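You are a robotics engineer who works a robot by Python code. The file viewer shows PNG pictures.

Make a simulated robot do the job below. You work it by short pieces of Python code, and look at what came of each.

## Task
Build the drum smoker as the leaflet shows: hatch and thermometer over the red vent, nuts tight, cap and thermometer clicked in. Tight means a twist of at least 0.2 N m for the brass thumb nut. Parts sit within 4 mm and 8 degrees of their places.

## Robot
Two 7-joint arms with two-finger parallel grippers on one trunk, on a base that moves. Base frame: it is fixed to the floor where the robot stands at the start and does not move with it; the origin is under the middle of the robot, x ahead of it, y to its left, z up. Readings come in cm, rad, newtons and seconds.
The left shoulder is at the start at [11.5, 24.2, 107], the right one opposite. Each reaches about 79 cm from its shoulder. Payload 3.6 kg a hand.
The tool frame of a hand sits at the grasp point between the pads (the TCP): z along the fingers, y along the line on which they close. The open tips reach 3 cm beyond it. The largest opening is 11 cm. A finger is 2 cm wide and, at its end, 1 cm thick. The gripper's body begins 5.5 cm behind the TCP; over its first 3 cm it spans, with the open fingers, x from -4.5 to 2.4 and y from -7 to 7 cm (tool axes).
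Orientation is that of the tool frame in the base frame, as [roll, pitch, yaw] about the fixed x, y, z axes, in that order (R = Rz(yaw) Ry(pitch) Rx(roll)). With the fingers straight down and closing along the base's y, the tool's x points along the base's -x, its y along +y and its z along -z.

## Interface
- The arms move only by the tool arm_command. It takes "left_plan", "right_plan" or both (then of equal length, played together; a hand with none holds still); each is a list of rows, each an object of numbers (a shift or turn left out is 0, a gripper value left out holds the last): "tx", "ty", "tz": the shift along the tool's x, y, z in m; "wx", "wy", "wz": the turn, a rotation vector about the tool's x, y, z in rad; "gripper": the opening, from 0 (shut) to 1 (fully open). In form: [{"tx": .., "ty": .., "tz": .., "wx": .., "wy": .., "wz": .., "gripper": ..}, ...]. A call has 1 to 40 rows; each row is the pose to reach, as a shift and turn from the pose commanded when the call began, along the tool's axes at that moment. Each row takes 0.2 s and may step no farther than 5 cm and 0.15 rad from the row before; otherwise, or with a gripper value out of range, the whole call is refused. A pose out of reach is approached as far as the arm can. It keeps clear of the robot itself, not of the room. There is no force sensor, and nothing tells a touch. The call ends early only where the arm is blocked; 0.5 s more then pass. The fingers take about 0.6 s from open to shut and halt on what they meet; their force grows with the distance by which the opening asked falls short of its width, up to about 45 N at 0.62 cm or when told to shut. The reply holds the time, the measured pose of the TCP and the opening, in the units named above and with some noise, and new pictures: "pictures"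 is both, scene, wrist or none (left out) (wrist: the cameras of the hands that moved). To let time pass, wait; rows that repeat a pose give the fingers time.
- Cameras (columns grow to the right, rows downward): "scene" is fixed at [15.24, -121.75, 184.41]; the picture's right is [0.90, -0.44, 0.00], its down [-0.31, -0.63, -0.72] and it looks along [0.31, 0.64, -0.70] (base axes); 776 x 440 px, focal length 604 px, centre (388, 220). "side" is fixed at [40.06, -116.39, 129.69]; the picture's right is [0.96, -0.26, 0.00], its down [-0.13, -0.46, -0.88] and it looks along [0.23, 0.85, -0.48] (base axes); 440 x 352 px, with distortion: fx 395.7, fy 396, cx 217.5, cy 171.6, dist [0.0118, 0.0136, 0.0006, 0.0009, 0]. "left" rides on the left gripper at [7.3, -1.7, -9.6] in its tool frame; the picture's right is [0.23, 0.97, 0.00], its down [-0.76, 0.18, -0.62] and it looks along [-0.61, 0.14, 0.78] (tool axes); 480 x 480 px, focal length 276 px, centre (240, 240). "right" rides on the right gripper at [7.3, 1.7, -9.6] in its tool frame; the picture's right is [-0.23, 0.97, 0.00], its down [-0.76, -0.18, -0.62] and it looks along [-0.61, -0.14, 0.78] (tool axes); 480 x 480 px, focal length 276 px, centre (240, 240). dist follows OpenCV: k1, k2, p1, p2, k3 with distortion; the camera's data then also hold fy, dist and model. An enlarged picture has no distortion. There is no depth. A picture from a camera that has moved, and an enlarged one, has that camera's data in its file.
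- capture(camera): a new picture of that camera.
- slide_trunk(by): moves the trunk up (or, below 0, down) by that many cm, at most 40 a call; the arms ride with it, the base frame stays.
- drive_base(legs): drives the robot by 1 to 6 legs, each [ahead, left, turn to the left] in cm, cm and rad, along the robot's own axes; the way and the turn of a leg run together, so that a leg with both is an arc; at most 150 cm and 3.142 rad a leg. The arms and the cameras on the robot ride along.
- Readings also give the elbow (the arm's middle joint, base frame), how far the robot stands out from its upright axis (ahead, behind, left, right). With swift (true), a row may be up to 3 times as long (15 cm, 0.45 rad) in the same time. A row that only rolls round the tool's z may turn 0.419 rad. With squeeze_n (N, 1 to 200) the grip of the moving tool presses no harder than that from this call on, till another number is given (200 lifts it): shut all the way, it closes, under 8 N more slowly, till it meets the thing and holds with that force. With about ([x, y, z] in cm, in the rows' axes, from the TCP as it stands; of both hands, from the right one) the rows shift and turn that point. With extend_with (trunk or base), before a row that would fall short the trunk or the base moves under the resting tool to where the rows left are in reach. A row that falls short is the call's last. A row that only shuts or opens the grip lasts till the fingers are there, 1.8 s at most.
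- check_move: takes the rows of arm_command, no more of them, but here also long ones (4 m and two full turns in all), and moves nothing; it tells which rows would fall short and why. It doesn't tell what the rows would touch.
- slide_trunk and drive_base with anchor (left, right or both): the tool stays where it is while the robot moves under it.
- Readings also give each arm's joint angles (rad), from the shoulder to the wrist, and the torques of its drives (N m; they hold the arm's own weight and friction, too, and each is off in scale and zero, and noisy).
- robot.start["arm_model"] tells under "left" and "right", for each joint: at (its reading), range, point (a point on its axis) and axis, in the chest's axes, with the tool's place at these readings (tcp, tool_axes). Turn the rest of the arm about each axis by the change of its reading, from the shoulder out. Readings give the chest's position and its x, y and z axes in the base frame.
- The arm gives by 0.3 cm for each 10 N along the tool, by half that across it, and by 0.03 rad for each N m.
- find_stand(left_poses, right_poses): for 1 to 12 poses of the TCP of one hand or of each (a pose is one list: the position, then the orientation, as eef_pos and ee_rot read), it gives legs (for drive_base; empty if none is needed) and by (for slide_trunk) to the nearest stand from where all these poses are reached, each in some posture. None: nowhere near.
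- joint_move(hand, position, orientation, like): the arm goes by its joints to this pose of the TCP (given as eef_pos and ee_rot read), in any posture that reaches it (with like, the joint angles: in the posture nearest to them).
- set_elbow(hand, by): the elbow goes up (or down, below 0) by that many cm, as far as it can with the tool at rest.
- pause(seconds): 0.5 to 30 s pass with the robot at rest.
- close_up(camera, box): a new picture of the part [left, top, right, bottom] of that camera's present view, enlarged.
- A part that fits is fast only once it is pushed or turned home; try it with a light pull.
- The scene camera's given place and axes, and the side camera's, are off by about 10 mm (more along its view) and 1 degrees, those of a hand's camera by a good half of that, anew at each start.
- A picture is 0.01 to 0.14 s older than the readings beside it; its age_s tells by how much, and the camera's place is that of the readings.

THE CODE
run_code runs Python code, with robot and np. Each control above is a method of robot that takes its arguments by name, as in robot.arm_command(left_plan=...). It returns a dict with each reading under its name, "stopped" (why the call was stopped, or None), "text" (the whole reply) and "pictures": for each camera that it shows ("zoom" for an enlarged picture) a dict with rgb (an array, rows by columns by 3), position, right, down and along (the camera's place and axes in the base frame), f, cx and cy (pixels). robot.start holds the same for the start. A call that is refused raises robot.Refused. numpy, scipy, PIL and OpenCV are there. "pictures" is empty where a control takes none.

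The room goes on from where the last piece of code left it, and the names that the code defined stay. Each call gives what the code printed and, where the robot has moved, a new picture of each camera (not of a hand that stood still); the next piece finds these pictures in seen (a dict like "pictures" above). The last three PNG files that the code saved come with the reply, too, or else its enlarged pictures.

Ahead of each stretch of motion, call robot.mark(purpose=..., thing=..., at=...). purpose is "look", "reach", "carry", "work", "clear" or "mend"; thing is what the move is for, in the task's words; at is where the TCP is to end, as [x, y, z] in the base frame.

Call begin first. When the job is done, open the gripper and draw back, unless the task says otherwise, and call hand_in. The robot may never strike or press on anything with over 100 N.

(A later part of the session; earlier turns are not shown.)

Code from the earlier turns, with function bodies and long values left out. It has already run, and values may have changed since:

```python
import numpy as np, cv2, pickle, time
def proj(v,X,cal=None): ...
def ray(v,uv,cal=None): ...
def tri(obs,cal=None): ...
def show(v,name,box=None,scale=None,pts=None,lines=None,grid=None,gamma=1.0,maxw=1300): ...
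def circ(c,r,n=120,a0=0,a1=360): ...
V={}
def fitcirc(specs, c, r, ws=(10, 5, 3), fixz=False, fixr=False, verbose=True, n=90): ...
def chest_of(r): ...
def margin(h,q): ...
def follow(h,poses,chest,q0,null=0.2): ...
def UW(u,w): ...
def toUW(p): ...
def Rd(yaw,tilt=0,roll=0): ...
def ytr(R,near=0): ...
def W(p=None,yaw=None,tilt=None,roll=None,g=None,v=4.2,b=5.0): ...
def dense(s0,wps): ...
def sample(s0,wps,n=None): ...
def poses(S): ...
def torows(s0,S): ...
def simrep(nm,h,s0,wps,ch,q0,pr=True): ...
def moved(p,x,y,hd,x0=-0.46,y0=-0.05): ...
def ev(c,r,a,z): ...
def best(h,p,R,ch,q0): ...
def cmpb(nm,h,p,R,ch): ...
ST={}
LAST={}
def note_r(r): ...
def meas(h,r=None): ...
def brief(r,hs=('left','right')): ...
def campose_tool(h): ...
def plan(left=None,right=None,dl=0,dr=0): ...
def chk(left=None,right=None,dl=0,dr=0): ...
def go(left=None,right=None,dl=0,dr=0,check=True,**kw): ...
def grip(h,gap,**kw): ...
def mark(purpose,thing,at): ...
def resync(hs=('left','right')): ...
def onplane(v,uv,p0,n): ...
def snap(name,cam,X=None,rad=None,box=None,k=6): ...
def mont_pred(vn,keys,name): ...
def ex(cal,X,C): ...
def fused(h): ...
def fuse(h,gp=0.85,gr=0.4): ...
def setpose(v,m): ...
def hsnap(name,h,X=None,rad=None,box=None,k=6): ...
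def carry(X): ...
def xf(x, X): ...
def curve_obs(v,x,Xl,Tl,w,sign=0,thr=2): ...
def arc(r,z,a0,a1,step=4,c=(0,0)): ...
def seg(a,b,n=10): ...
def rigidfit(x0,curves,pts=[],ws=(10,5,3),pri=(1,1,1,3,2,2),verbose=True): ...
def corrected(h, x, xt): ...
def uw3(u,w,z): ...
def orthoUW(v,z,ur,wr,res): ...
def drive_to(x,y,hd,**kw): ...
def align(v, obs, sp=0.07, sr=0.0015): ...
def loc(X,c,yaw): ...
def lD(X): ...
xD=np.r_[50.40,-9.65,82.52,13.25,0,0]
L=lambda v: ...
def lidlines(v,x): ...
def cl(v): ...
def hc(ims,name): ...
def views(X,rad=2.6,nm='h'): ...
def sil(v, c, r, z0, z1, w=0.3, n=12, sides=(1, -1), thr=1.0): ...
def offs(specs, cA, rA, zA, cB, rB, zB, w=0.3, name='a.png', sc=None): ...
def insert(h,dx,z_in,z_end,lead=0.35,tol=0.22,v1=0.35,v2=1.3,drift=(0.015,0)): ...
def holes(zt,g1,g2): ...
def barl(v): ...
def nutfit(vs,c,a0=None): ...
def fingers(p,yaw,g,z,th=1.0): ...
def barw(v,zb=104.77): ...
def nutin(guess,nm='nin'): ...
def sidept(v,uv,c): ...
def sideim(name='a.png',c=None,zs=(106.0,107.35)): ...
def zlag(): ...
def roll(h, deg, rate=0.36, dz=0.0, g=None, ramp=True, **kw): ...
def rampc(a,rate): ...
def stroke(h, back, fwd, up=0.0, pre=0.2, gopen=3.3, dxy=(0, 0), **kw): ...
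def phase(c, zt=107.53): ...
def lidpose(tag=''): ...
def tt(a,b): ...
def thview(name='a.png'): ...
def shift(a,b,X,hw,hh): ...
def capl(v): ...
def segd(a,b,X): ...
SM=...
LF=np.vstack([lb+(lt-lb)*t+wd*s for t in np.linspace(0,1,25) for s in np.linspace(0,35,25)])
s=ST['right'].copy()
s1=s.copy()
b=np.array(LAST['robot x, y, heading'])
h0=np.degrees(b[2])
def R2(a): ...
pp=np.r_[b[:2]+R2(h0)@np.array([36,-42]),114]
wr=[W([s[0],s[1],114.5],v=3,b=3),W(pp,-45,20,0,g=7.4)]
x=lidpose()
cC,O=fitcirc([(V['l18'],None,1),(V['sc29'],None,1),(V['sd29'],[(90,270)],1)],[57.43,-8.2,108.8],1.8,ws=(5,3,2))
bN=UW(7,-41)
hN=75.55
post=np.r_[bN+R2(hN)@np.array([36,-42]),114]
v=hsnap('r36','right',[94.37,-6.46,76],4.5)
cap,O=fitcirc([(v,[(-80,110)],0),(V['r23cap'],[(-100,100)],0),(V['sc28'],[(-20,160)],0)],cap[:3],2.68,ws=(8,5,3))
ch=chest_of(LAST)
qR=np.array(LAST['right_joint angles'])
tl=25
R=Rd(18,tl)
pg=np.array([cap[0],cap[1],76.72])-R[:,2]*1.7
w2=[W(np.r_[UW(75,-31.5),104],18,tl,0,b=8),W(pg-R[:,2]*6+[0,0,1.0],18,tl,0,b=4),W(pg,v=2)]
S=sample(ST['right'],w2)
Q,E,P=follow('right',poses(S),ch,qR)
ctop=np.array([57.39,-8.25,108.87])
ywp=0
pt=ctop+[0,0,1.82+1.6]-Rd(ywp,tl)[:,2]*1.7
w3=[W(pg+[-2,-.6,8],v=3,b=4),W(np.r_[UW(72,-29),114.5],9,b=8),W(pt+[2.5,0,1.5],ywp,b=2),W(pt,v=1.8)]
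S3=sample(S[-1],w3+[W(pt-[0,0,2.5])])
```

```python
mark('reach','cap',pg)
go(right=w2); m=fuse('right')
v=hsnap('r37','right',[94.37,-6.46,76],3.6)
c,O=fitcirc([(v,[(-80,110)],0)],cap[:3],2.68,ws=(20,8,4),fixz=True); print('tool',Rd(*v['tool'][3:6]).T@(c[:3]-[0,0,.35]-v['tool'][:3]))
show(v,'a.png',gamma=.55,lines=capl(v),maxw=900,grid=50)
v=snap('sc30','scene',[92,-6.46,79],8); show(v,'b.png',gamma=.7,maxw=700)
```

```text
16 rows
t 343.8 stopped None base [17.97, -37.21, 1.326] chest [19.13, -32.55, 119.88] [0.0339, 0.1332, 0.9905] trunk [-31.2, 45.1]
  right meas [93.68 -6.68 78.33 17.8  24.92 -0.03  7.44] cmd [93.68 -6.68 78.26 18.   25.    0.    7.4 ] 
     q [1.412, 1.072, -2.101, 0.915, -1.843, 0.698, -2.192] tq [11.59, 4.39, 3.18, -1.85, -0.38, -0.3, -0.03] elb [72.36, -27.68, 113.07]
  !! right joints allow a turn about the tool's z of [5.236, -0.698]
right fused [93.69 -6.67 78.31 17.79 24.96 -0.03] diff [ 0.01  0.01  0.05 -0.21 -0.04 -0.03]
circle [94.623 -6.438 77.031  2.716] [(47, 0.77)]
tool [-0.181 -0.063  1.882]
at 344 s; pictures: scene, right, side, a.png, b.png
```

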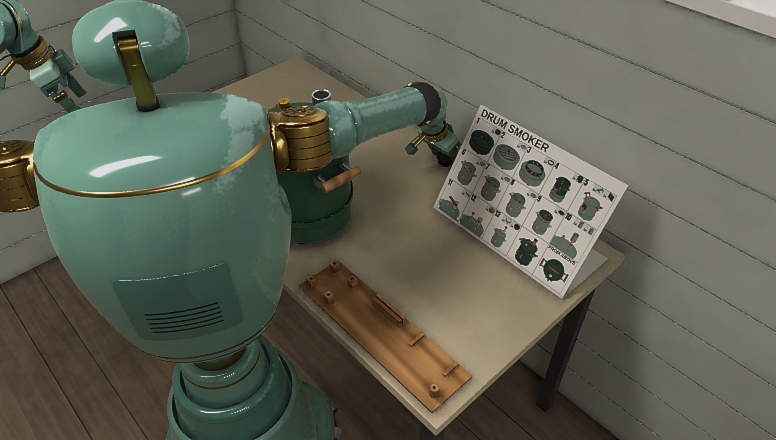

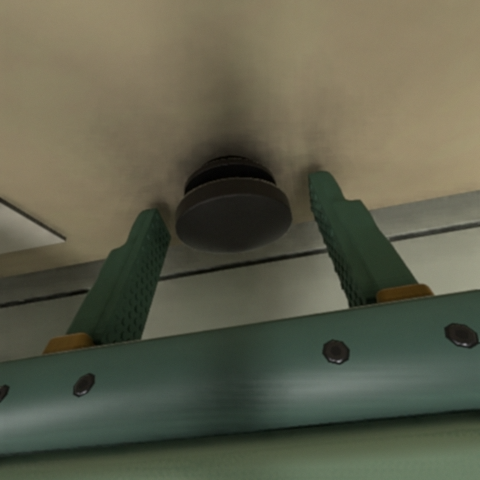

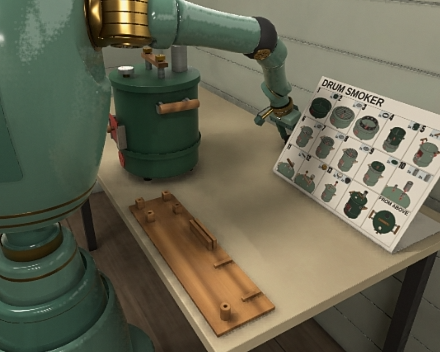

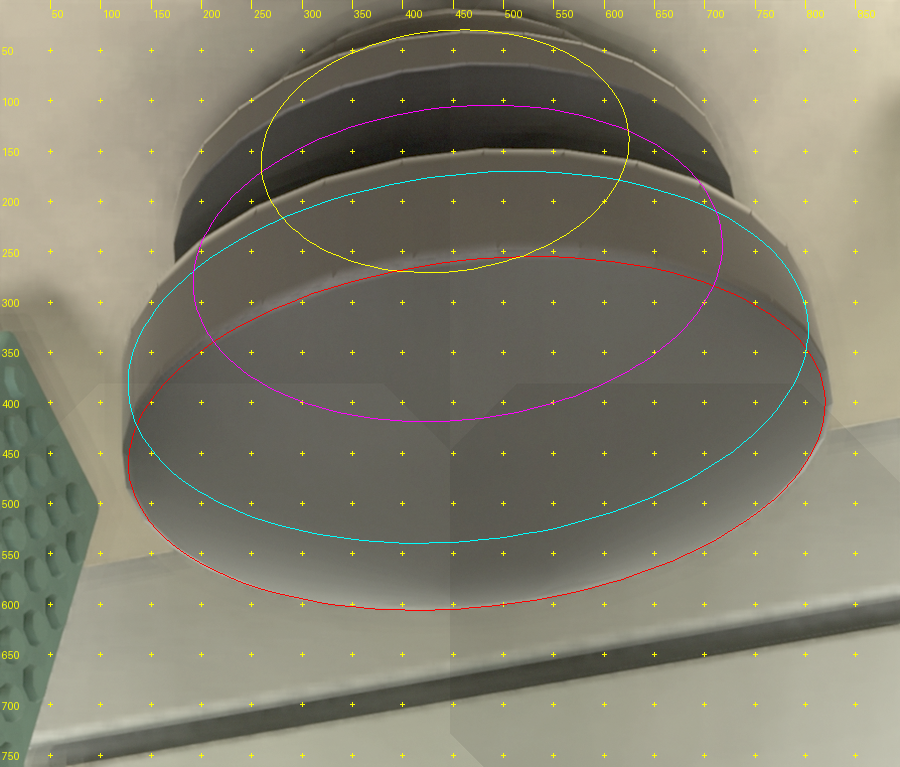

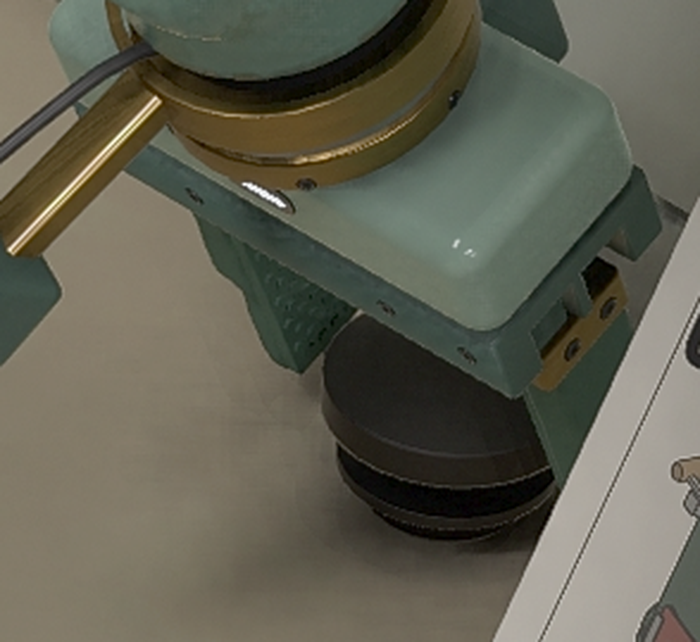

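```python
v=V['r37']; k=v['rgb'].shape[1]/900; print(k)
c,O=fitcirc([(v,[(-75,115)],0),(V['r36'],[(-80,110)],0),(V['r23cap'],[(-100,100)],0),(V['sc28'],[(-20,160)],0)],[94.42,-6.46,77.1],2.7,ws=(12,6,3)); cap=c.copy()
# near-edge heights of the rings for a guess of their radii
for nm,uv,rs in [('top near',(520,243),(2.65,2.7,2.75)),('disc bottom',(510,148),(2.7,2.75)),('flange top',(490,63),(2.3,2.4,2.5)),('flange bottom',(480,30),(2.3,2.4,2.5)),('plug bottom',(470,8),(1.5,1.6,1.75))]:
    P_,d=ray(v,np.array(uv)*k); o=[]
    for r_ in rs:
        a_=d[:2]@d[:2]; w_=P_[:2]-c[:2]; b_=w_@d[:2]; t=(-b_-np.sqrt(b_*b_-a_*(w_@w_-r_*r_)))/a_; o.append((r_,round(P_[2]+t*d[2],2)))
    print(nm,o)
print(sil(v,c,2.4,75.0,75.2,w=0.3)[1])
grip('right',0); mg_=fused('right')
v=hsnap('r38','right',[94.37,-6.46,76],3.6)
c,O=fitcirc([(v,[(-40,75)],0)],cap[:3],cap[3],ws=(12,6,3),fixz=True,fixr=True); capg=c.copy()
show(v,'a.png',gamma=.55,lines=[proj(v,circ([c[0],c[1],z],r)) for z,r in ((c[2],c[3]),(76.3,2.75),(75.3,2.4),(75.0,2.4),(74.0,1.6))],maxw=900,grid=50)
```

```text
0.9933333333333333
circle [94.223 -6.485 77.256  2.616] [(46, 0.68), (48, 0.43), (46, 0.68), (43, 1.66)]
top near [(2.65, np.float64(77.17)), (2.7, np.float64(77.21)), (2.75, np.float64(77.25))]
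disc bottom [(2.7, np.float64(76.45)), (2.75, np.float64(76.5))]
flange top [(2.3, np.float64(75.37)), (2.4, np.float64(75.46)), (2.5, np.float64(75.55))]
flange bottom [(2.3, np.float64(75.06)), (2.4, np.float64(75.16)), (2.5, np.float64(75.25))]
plug bottom [(1.5, np.float64(74.06)), (1.6, np.float64(74.16)), (1.75, np.float64(74.31))]
{1: (np.float64(-0.15880740674904764), np.float64(0.013094700322835481)), -1: (np.float64(0.16154272035070316), np.float64(0.013676706100396965))}
t 344.7 stopped None base [17.97, -37.21, 1.326] chest [19.12, -32.56, 119.88] [0.0339, 0.1332, 0.9905] trunk [-31.2, 45.1]
  right meas [93.67 -6.67 78.32 17.8  24.92  0.03  5.2 ] cmd [93.69 -6.67 78.3  17.92 24.98 -0.01  0.  ] 
     q [1.41, 1.07, -2.1, 0.913, -1.84, 0.7, -2.196] tq [12.11, 3.51, 3.19, -2.1, -0.43, -0.26, -0.06] elb [72.36, -27.68, 113.07]
  !! right joints allow a turn about the tool's z of [5.236, -0.698]
circle [94.34  -6.485 77.256  2.616] [(27, 0.29)]
at 345 s; pictures: scene, right, side, a.png
```

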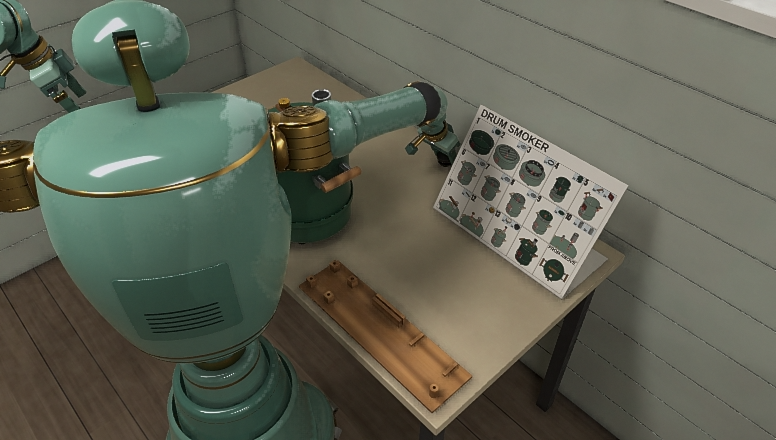

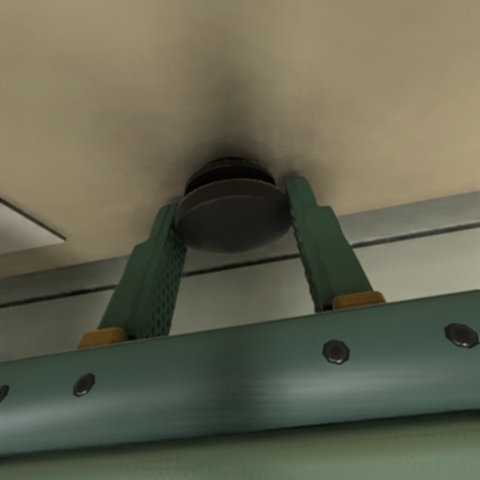

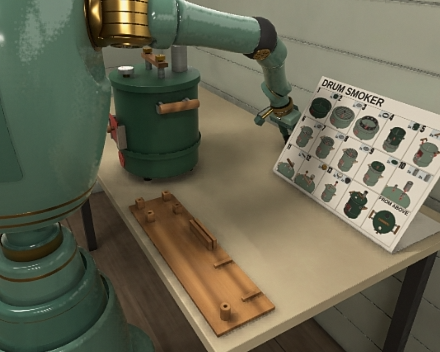

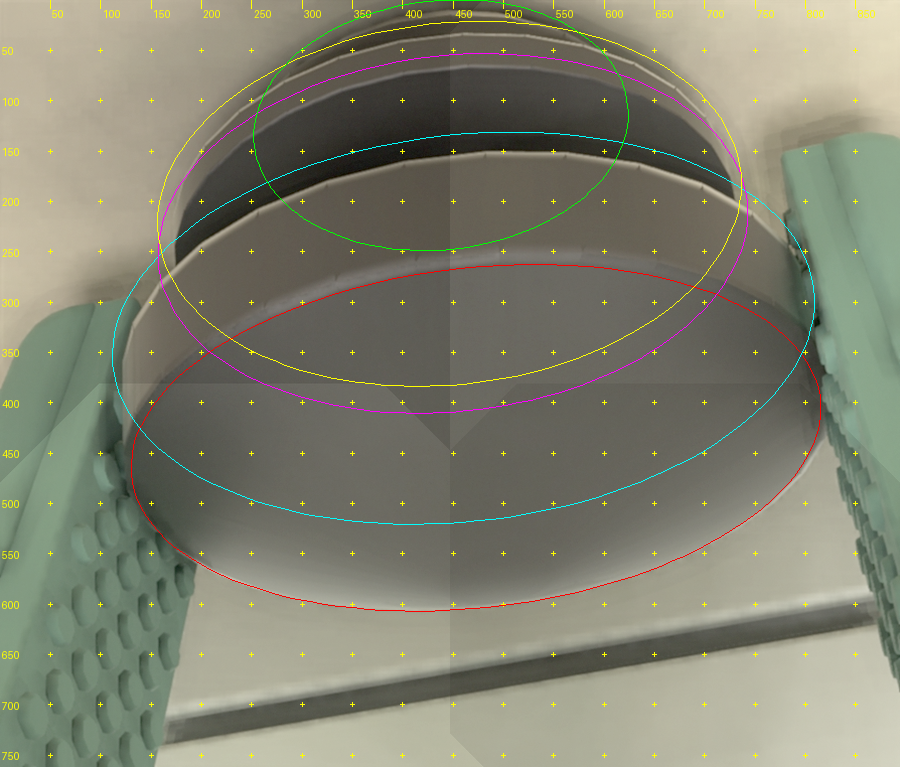

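```python
offc=Rd(*mg_[3:6]).T@(np.array([94.35,-6.48,74.0])-mg_[:3]); print(offc)
pt=ctop+[0,0,0.7]-Rd(0,25)@offc; print(pt)
s0=ST['right']
w3=[W(s0[:3]+[-1.5,-.4,8],v=3,b=4),W(np.r_[UW(72,-29),116],9,b=8),W(pt+[3,-0.3,1.8],0,25,0,b=2.2),W(pt,v=1.8)]
S=sample(s0,w3); print(np.round(S[-9:,:3],1).tolist())
mark('carry','cap',pt-[0,0,1.7])
go(right=w3); m=fuse('right')
X=ctop+[0,0,1.2]
snap('hs','side',X,3.8); snap('hc','scene',X,3.8); hsnap('hr','right',X,3.4)
cb=m[:3]+Rd(*m[3:6])@offc; print(cb)
def capl2(v): return [proj(v,circ(cb+[0,0,z],r)) for z,r in ((3.2,2.65),(1.0,2.25),(0,1.55))]+[proj(v,circ(ctop,2.2)),proj(v,circ(ctop,1.8))]
hc([show(V[k],None,gamma=.6,grid=20,scale=640/V[k]['rgb'].shape[1],lines=capl2(V[k])) for k in ('hs','hc')],'a.png'); show(V['hr'],'b.png',gamma=.6,grid=50,lines=capl2(V['hr']),maxw=900)
```

```text
[ 1.184 -0.028  4.191]
[ 56.692  -8.222 113.869]
[[77.1, -8.5, 113.4], [73.6, -8.6, 115.3], [69.6, -8.6, 115.8], [65.7, -8.6, 115.8], [62.5, -8.5, 115.7], [60.0, -8.5, 115.4], [58.1, -8.4, 114.7], [57.1, -8.3, 114.1], [56.7, -8.2, 113.9]]
20 rows
t 349.2 stopped None base [17.97, -37.21, 1.326] chest [19.12, -32.56, 119.77] [0.0342, 0.1347, 0.9903] trunk [-31.2, 45.1]
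  right meas [ 56.51  -8.18 113.89   0.03  24.75   0.09   5.2 ] cmd [ 56.69  -8.22 113.87   0.    25.     0.     0.  ] 
     q [2.37, 0.984, -1.887, 2.251, -2.334, 2.431, -1.587] tq [9.69, -3.43, 4.79, -1.25, -0.35, -0.12, -0.09] elb [70.78, -26.99, 130.55]
  !! right joints allow a turn about the tool's z of [4.887, -1.571]
right fused [ 56.58  -8.23 113.85  -0.    24.83   0.06] diff [-0.11 -0.01 -0.02 -0.   -0.17  0.06]
[ 57.264  -8.254 109.551]
at 349 s; pictures: scene, right, side, a.png, b.png
```

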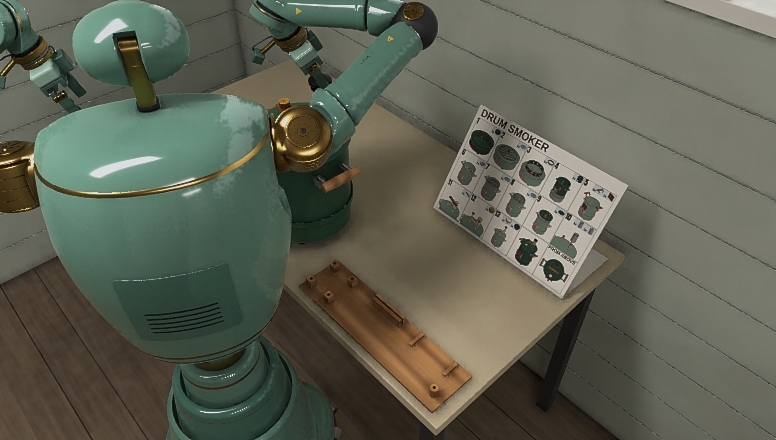

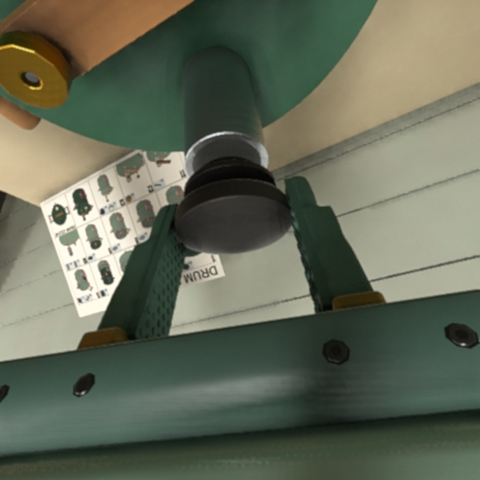

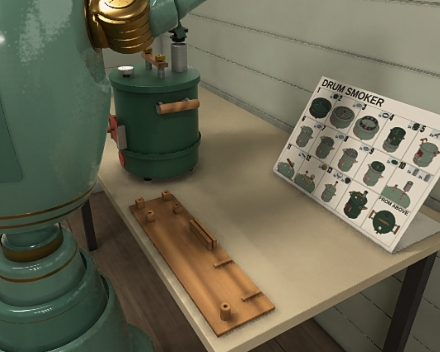

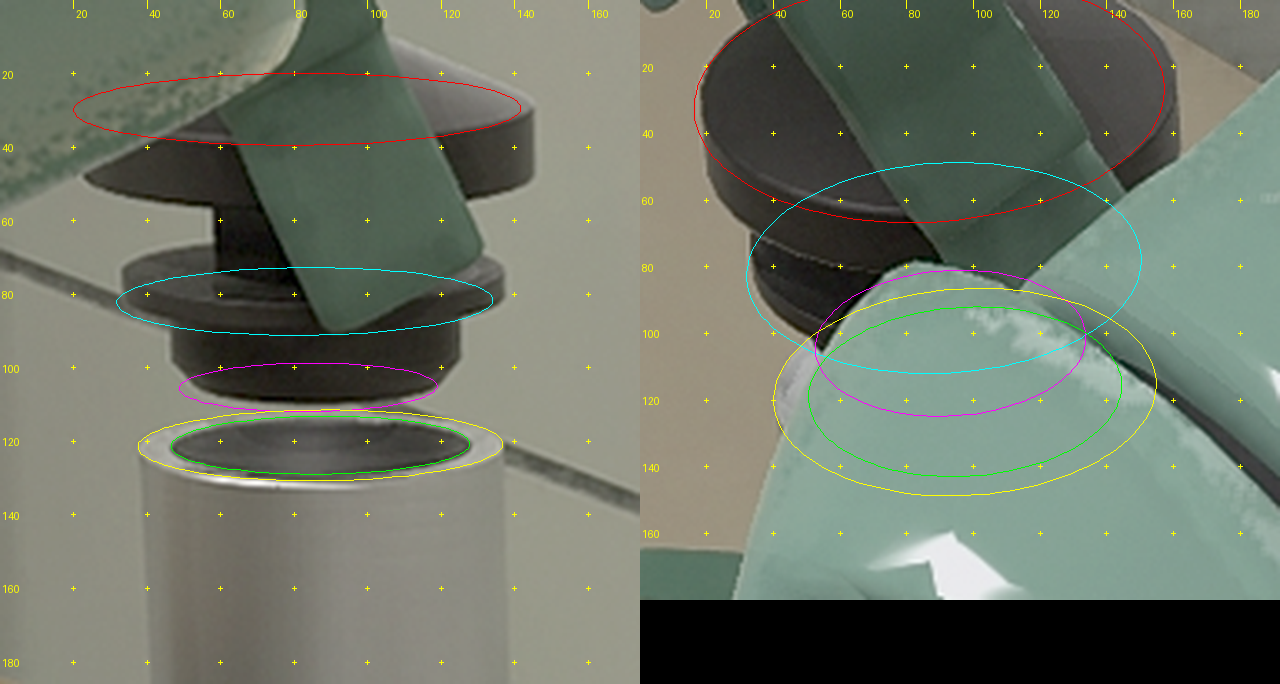

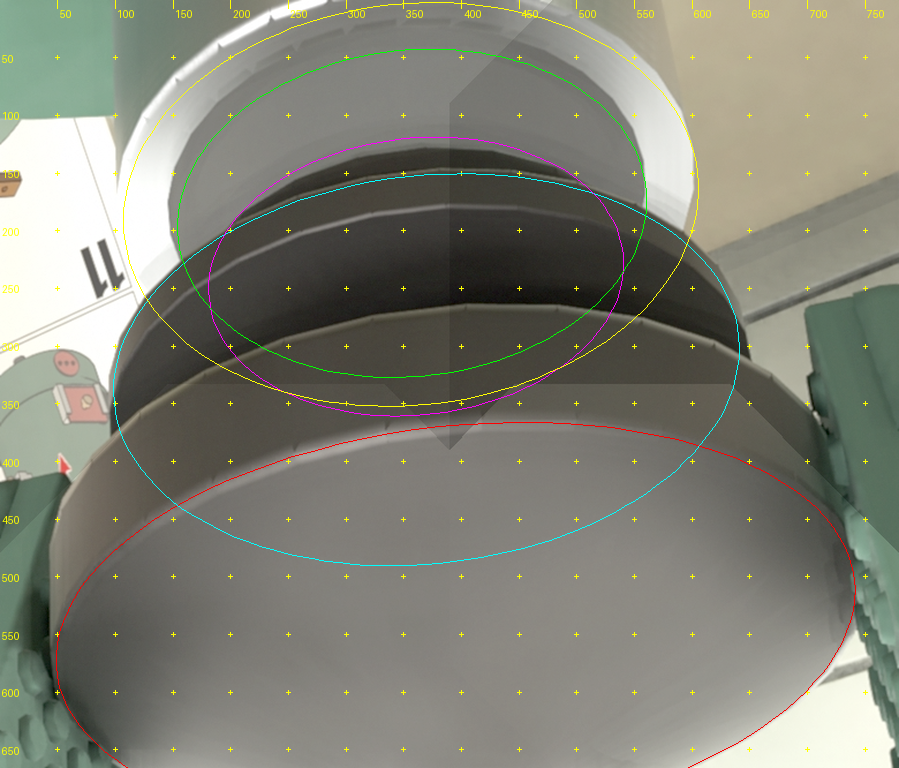

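```python
ok=insert('right',(0.06,-0.04),112.65,None,lead=0.5,v1=0.45)
def capview(name='a.png'):
    v=snap('hs','side',ctop+[0,0,-2],6.0); show(v,name,gamma=.6,grid=20,lines=[proj(v,circ([*ctop[:2],108.83],2.25)),proj(v,circ([*ctop[:2],101.8],2.2))],maxw=900); return v
if ok:
    s=ST['right'][:3]; mark('work','cap',[s[0],s[1],112.05])
    go(right=[W([s[0]+0.1,s[1],111.55],v=0.35)]); m,lg=zlag(); print(np.round(m,2),'lag',round(lg,2))
B0=capview()
```

```text
3 rows
t 350.2 stopped None base [17.97, -37.21, 1.326] chest [19.12, -32.56, 119.77] [0.0342, 0.1346, 0.9903] trunk [-31.2, 45.1]
  right meas [ 56.65  -8.36 112.6    0.03  24.75   0.09   5.2 ] cmd [ 56.66  -8.27 112.65  -0.    24.93   0.02   0.  ] 
     q [2.335, 0.995, -1.888, 2.272, -2.347, 2.405, -1.553] tq [10.13, -3.7, 5.16, -1.82, -0.36, -0.05, -0.03] elb [70.77, -26.77, 130.18]
  !! right joints allow a turn about the tool's z of [4.887, -1.571]
entered [ 56.68  -8.35 112.58   0.06  24.83   0.03] lag -0.07
4 rows
t 351.3 stopped None base [17.97, -37.21, 1.326] chest [19.05, -32.55, 119.74] [0.0335, 0.1336, 0.9905] trunk [-31.2, 45.1]
  right meas [ 56.65  -8.21 112.17  -0.09  25.1    0.26   5.2 ] cmd [ 56.76  -8.27 111.55  -0.    24.93   0.02   0.  ] 
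     q [2.321, 0.995, -1.892, 2.276, -2.358, 2.395, -1.539] tq [4.06, -3.79, 1.25, 0.42, 0.81, -0.26, 0.02] elb [70.94, -26.79, 129.8]
  !! right joints allow a turn about the tool's z of [4.887, -1.745]
[ 56.72  -8.27 112.16  -0.11  25.13   0.29] lag 0.61
at 351 s; pictures: scene, right, side, a.png
```

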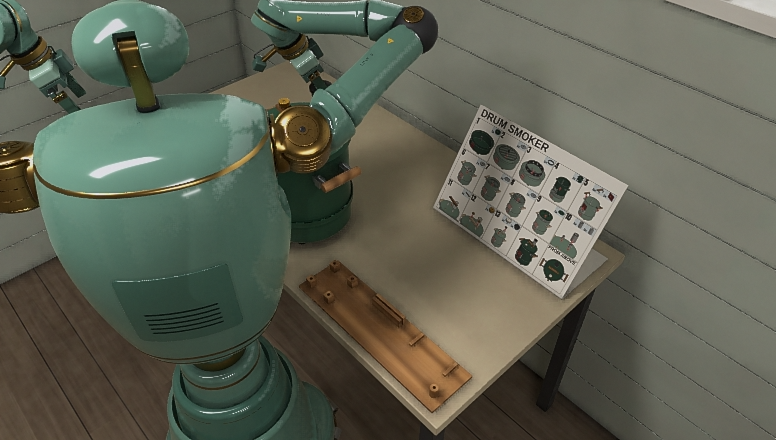

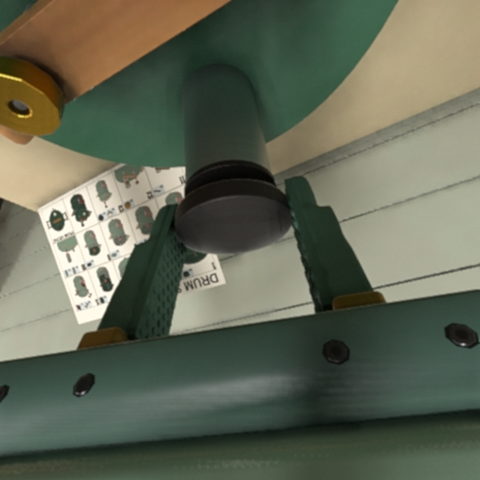

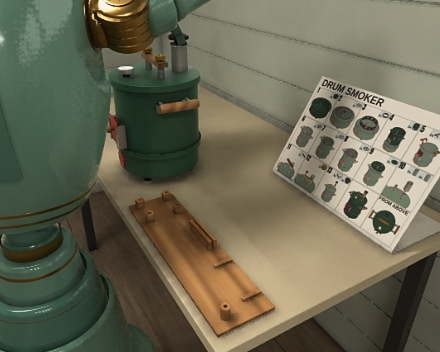

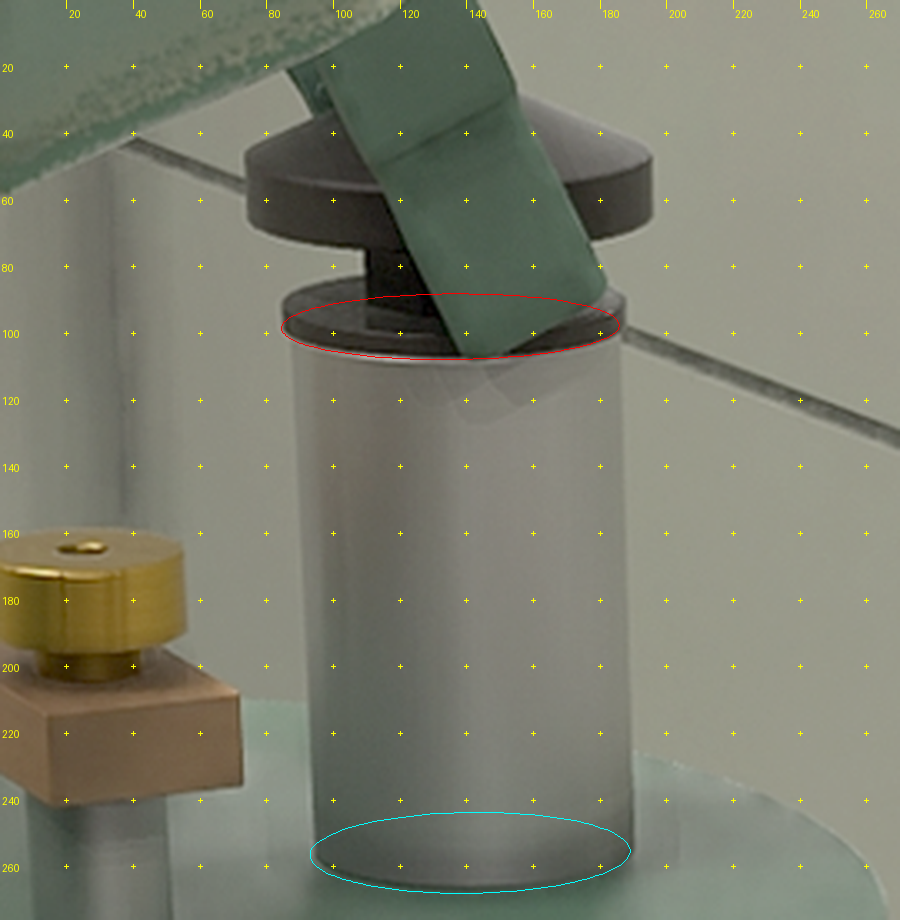

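```python
s=ST['right'][:3].copy(); go(right=[W([s[0]+0.05,s[1],111.22],v=0.3)]); m,lg=zlag(); print(np.round(m,2),'lag',round(lg,2))
B1=capview()
def sh(a,b): print('cap',shift(a,b,np.array([59.5,-8.6,110.8]),14,16),'chimney foot',shift(a,b,np.array([57.3,-9.6,101.9]),56,14),'nut',shift(a,b,np.array([52.6,-14.9,107.0]),16,22))
sh(B0,B1)
go(right=[W([56.70,-8.28,112.42],v=0.5)]); m,lg=zlag(); print(np.round(m,2),'lag',round(lg,2))
B2=capview('b.png'); sh(B1,B2)
```

```text
2 rows
t 351.9 stopped None base [17.97, -37.21, 1.326] chest [19.0, -32.56, 119.74] [0.033, 0.1335, 0.9905] trunk [-31.2, 45.1]
  right meas [ 56.64  -8.22 112.17  -0.09  25.15   0.26   5.2 ] cmd [ 56.81  -8.27 111.22  -0.    24.93   0.02   0.  ] 
     q [2.321, 0.997, -1.894, 2.278, -2.36, 2.395, -1.539] tq [1.54, -3.33, -0.66, 1.62, 1.22, -0.27, 0.11] elb [70.86, -26.92, 129.73]
  !! right joints allow a turn about the tool's z of [4.887, -1.745]
[ 56.71  -8.28 112.16  -0.11  25.21   0.31] lag 0.94
cap [-0.004 -0.002  1.   ] chimney foot [-0.001 -0.002  0.999] nut [0.001 0.001 0.999]
3 rows
t 353.0 stopped None base [17.96, -37.21, 1.326] chest [19.17, -32.43, 119.65] [0.0342, 0.1349, 0.9903] trunk [-31.2, 45.1]
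  right meas [ 56.81  -8.3  112.38  -0.09  24.75   0.32   5.2 ] cmd [ 56.7   -8.28 112.42  -0.    24.93   0.02   0.  ] 
     q [2.334, 1.0, -1.892, 2.278, -2.351, 2.398, -1.546] tq [10.31, -3.14, 4.77, -0.91, -0.24, 0.14, -0.09] elb [71.11, -26.98, 129.87]
  !! right joints allow a turn about the tool's z of [4.887, -1.571]
[ 56.82  -8.3  112.36  -0.09  24.81   0.26] lag -0.06
cap [0.055 0.23  0.999] chimney foot [0.026 0.071 0.936] nut [-0. -0.  1.]
at 353 s; pictures: scene, side, a.png, b.png
```

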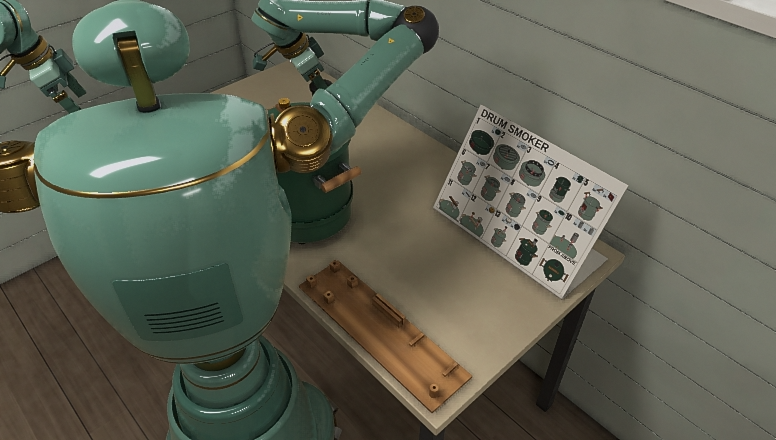

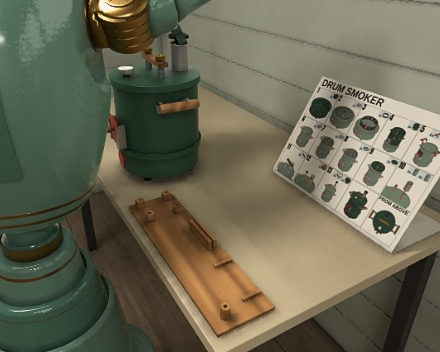

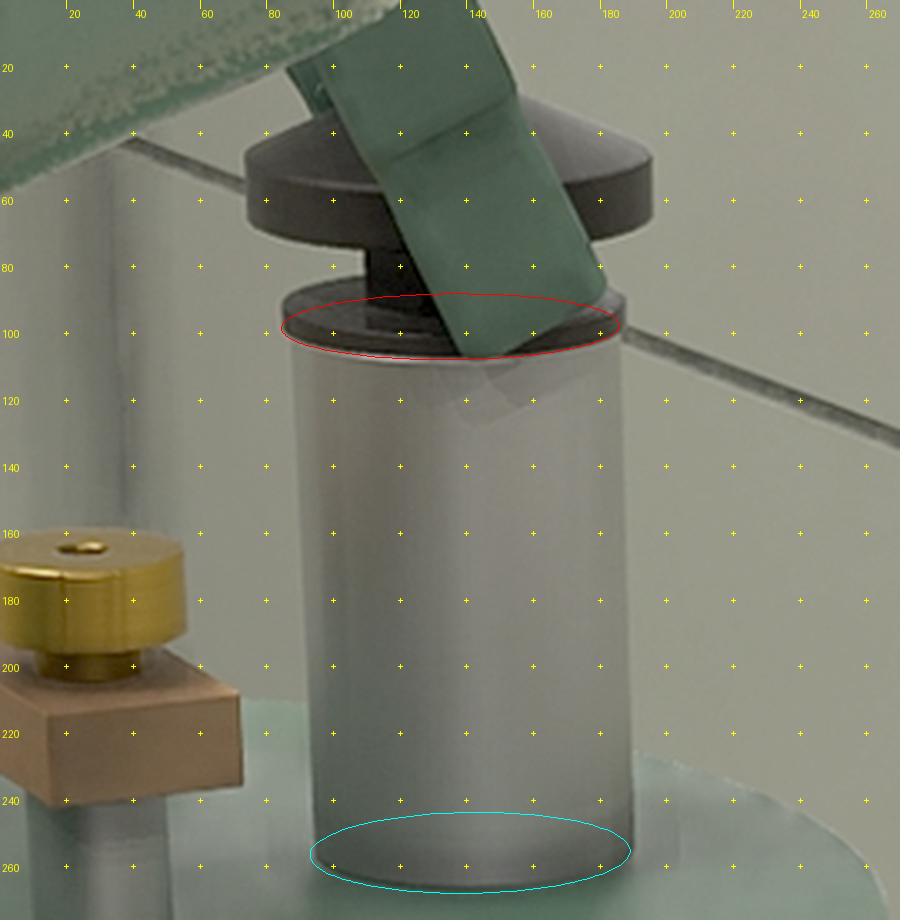

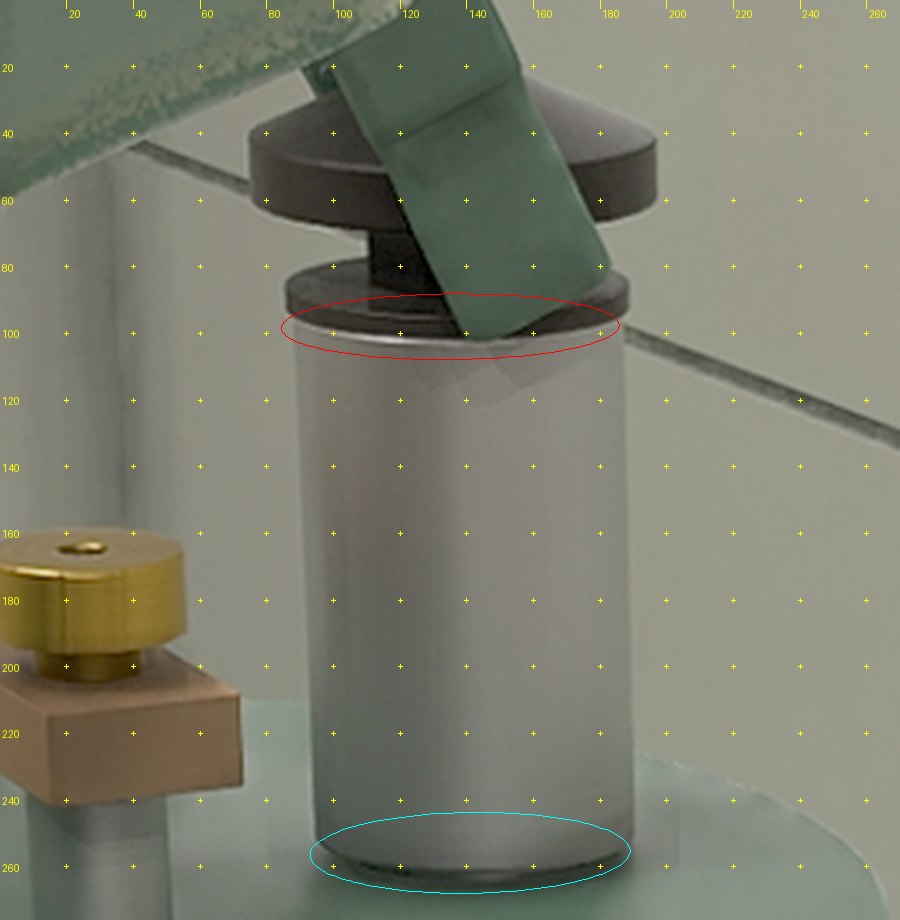

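```python
go(right=[W([56.68,-8.28,111.95],v=0.3)])
pk=np.r_[UW(66,-42),118.5]
mark('clear','cap',pk)
grip('right',7.6)
s=ST['right'][:3]; wr=[W(s+[0.3,0,7],v=3,b=3),W(pk,5,20,0,g=9)]
S=sample(ST['right'],wr); print(np.round(S[:,:3],1).tolist())
go(right=wr); fuse('right')
B3=capview('c.png'); sh(B1,B3)
v=snap('fs','side',box=[95,25,215,190]); show(v,'a.png',gamma=.75,grid=100)
v=hsnap('fl','left',box=[75,125,245,310]); show(v,'b.png',gamma=.75,grid=100)
```

```text
2 rows
t 353.6 stopped None base [17.97, -37.21, 1.326] chest [19.14, -32.47, 119.68] [0.0339, 0.1344, 0.9903] trunk [-31.2, 45.1]
  right meas [ 56.7   -8.38 112.17  -0.03  25.04   0.26   5.2 ] cmd [ 56.68  -8.28 111.95  -0.    24.93   0.02   0.  ] 
     q [2.327, 0.997, -1.894, 2.281, -2.356, 2.395, -1.536] tq [7.24, -3.61, 3.28, -0.53, 0.44, 0.23, -0.05] elb [71.15, -27.26, 129.91]
  !! right joints allow a turn about the tool's z of [4.887, -1.745]
t 354.2 stopped None base [17.97, -37.21, 1.326] chest [19.17, -32.46, 119.66] [0.0342, 0.1347, 0.9903] trunk [-31.2, 45.1]
  right meas [ 56.81  -8.26 111.9    0.09  24.92  -0.21   7.66] cmd [ 56.68  -8.28 111.95  -0.    24.93   0.02   7.6 ] 
     q [2.32, 0.997, -1.897, 2.278, -2.354, 2.391, -1.539] tq [9.89, -3.63, 4.91, -1.41, -0.3, -0.06, -0.02] elb [70.99, -26.99, 129.69]
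  !! right joints allow a turn about the tool's z of [4.887, -1.745]
[[56.7, -8.3, 112.5], [56.8, -8.3, 114.0], [56.9, -8.3, 116.5], [58.4, -9.4, 118.8], [61.0, -11.5, 118.8], [64.1, -14.0, 118.8], [67.2, -16.6, 118.7], [69.9, -18.7, 118.6], [72.0, -20.4, 118.6], [73.5, -21.7, 118.5], [74.5, -22.5, 118.5], [74.8, -22.8, 118.5]]
Traceback (most recent call last):
  File "code145", line 7, in <module>
    go(right=wr); fuse('right')
    ~~^^^^^^^^^^
RuntimeError: right hand would fall short: row 7, 8, 9, 10, 11, 12 (row 7: joint 1, 6 at its end (1 is at the shoulder); short by 0.6 cm and 0.0 rad; another posture of the arm reaches the last pose; with extend_with the robot looks for a place from which the rows are in reach)
at 354 s; pictures: scene, right, side
```

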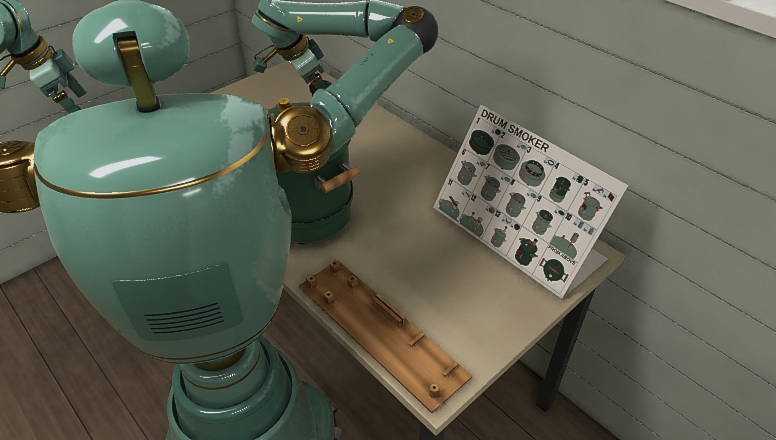

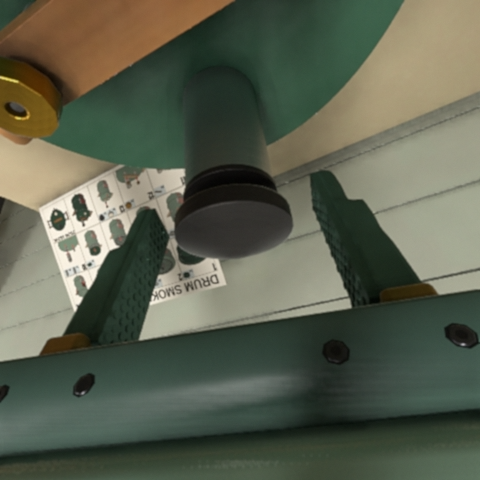

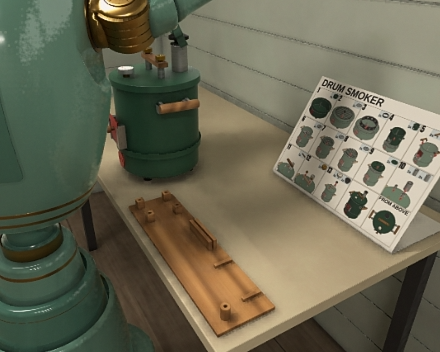

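```python
s=ST['right'][:3]; pk=np.array([78,-9.5,117.0])
wr=[W(s+[0.8,0,6.5],v=3,b=3),W(pk,5,30,0,g=9)]
if chk(right=wr):
    mark('clear','cap',pk); go(right=wr); fuse('right')
    B3=capview('c.png'); sh(B1,B3)
    v=snap('fs','side',box=[95,25,215,190]); show(v,'a.png',gamma=.75,grid=100)
    v=hsnap('fl','left',box=[75,125,245,310]); show(v,'b.png',gamma=.75,grid=100)
```

```text
11 rows: every row is in reach
11 rows
t 356.8 stopped None base [17.97, -37.21, 1.326] chest [19.13, -32.5, 119.73] [0.0341, 0.1342, 0.9904] trunk [-31.2, 45.1]
  right meas [ 78.1   -9.44 117.01   5.13  30.31   0.09   9.21] cmd [ 78.   -9.5 117.    5.   30.    0.    9. ] 
     q [2.69, 1.36, -2.211, 1.922, -2.735, 2.395, -2.431] tq [8.2, -9.2, 5.68, -0.55, -0.67, -0.43, -0.07] elb [73.69, -37.85, 125.47]
  !! right joints allow a turn about the tool's z of [5.411, -0.698]
right fused [ 78.12  -9.5  116.94   5.12  30.24   0.08] diff [ 0.12 -0.   -0.06  0.12  0.24  0.08]
cap [ 0.021 -0.012  0.978] chimney foot [0.03  0.015 0.98 ] nut [ 0.    -0.01   0.987]
at 357 s; pictures: scene, right, side, c.png, a.png, b.png
```

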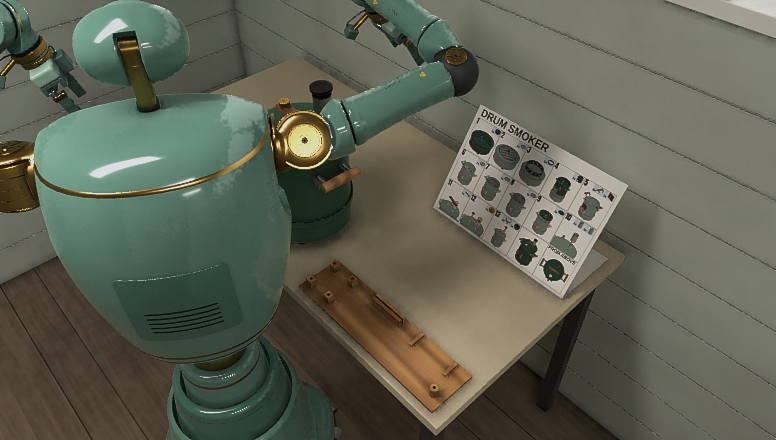

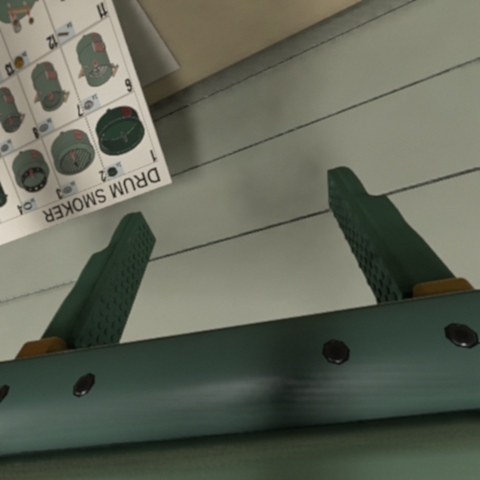

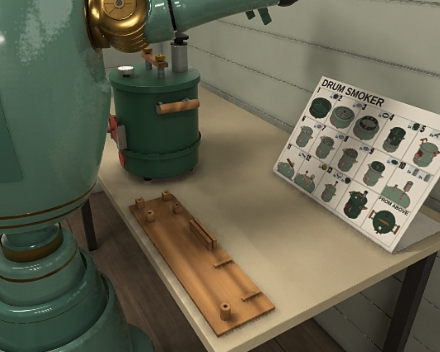

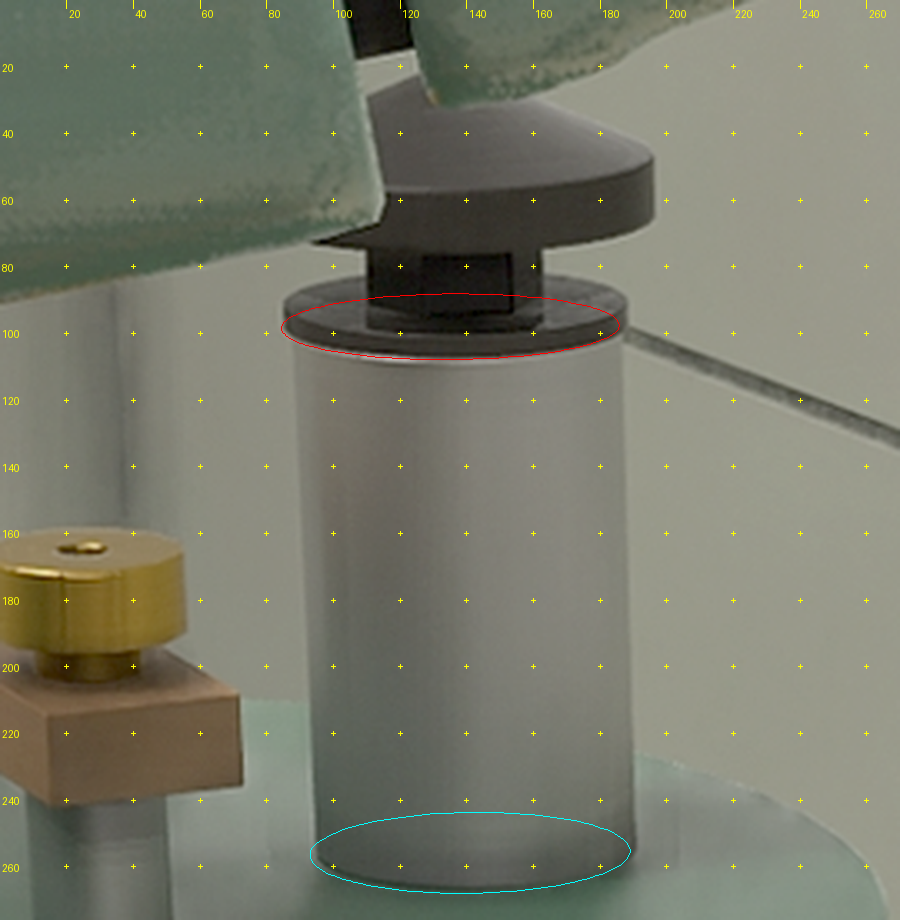

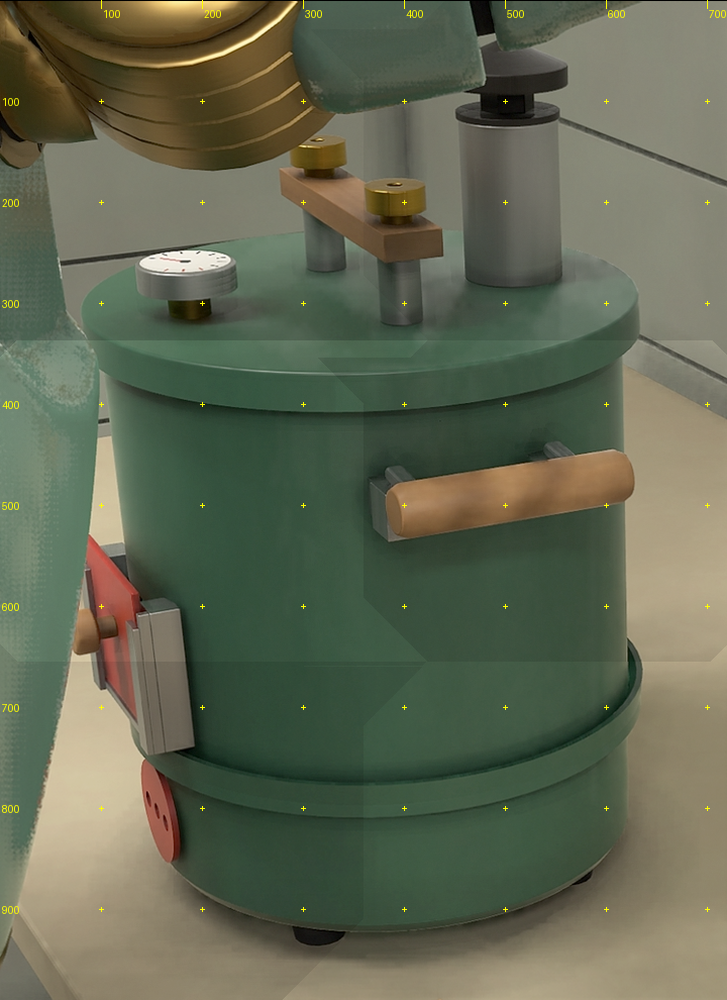

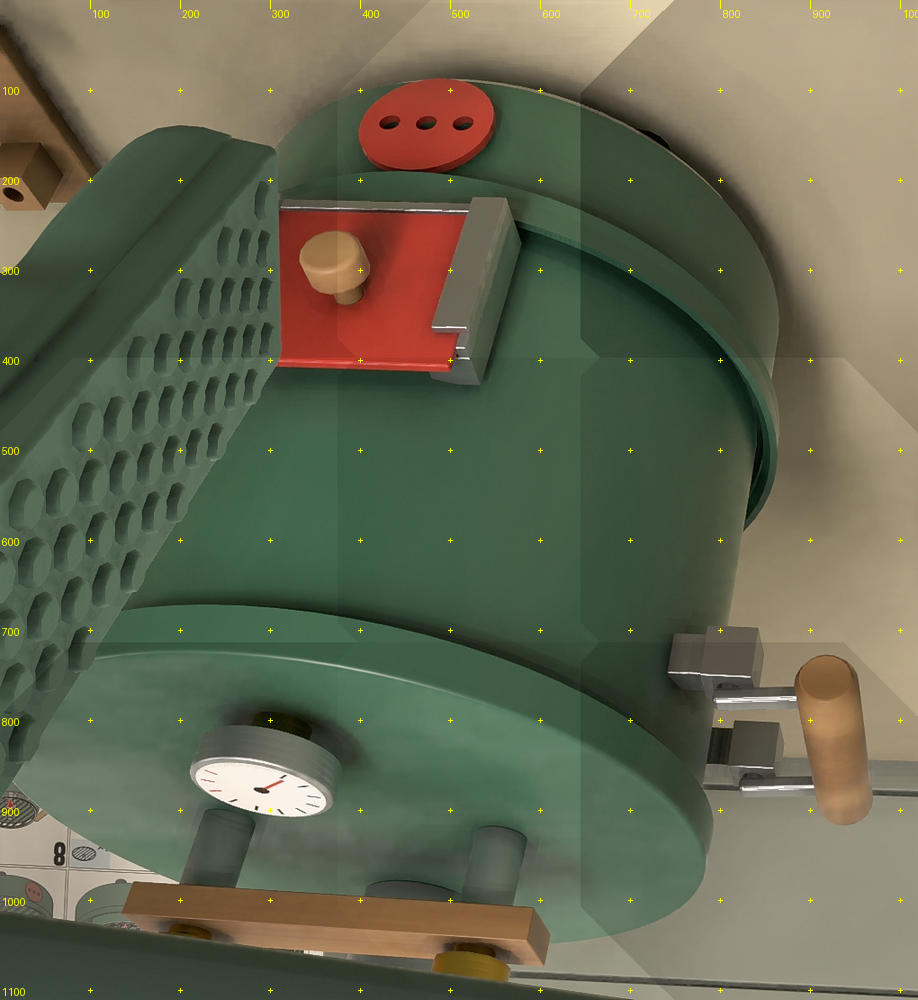

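```python
vl=V['fl']; vs=V['fs']; kl=vl['rgb'].shape[0]/1000; ks=vs['rgb'].shape[0]/1000
def t2(a,b): return tri([(vl,np.array(a)*kl),(vs,np.array(b)*ks)])
D=np.array([50.40,-9.68])
for nm,a,b in [('vent',(426,122),(159,819)),('thermo hub',(262,790),(184,261))]:
    X,e=t2(a,b); d=X[:2]-D; print(nm,X,e,'azimuth %.1f radius %.2f'%(np.degrees(np.arctan2(-d[1],-d[0])),np.linalg.norm(d)))
Xk=onplane(vl,np.array([333,250.])*kl,np.r_[D-15.4*np.array([np.cos(.231),np.sin(.231)]),0],np.array([np.cos(.231),np.sin(.231),0])); d=Xk[:2]-D; print('hatch knob',Xk,'azimuth %.1f'%np.degrees(np.arctan2(-d[1],-d[0])))
cl_,O=fitcirc([(vl,[(130,230)],0),(vs,[(10,160)],0)],[50.42,-9.72,101.8],12.19,ws=(6,4,3),fixr=True)
def lines(v): 
    L=[circ(cl_[:3],12.19)]+[xf(xD,seg([-6,s*16.4,15.4],[6,s*16.4,15.4])[0]) for s in (1,-1)]+[xf([*D,0,13.65,0,0],np.array(p)) for p in ([[-11.8,0,75],[-11.8,0,102]],[[-7.8,0,101],[-7.8,0,105]])]
    return [proj(v,l) for l in L]
hc([show(v,None,gamma=.75,lines=lines(v),scale=750/v['rgb'].shape[0]) for v in (vl,vs)],'a.png')
# did the nuts keep their turn since tightening?
v=snap('sc31','scene',[50.4,-9.65,104],9)
hc([show(V[k],None,gamma=.75,box=[*(proj(V[k],[49.25,-4.85,107.3])-45),*(proj(V[k],[49.25,-4.85,107.3])+45)],scale=4) for k in ('sc24','sc25','sc31')],'b.png')
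print(LAST['left_finger_gap'],LAST['right_finger_gap'])
```

```text
vent [ 39.054 -12.378  78.411] [0.068 0.068] azimuth 13.4 radius 11.66
thermo hub [ 42.78  -11.51  104.046] [0.035 0.035] azimuth 13.5 radius 7.84
hatch knob [ 35.237 -12.474  88.917] azimuth 10.4
circle [ 50.159  -9.772 101.832  12.19 ] [(23, 0.27), (21, 0.55)]
10.98 9.21
at 357 s; pictures: a.png, b.png
```

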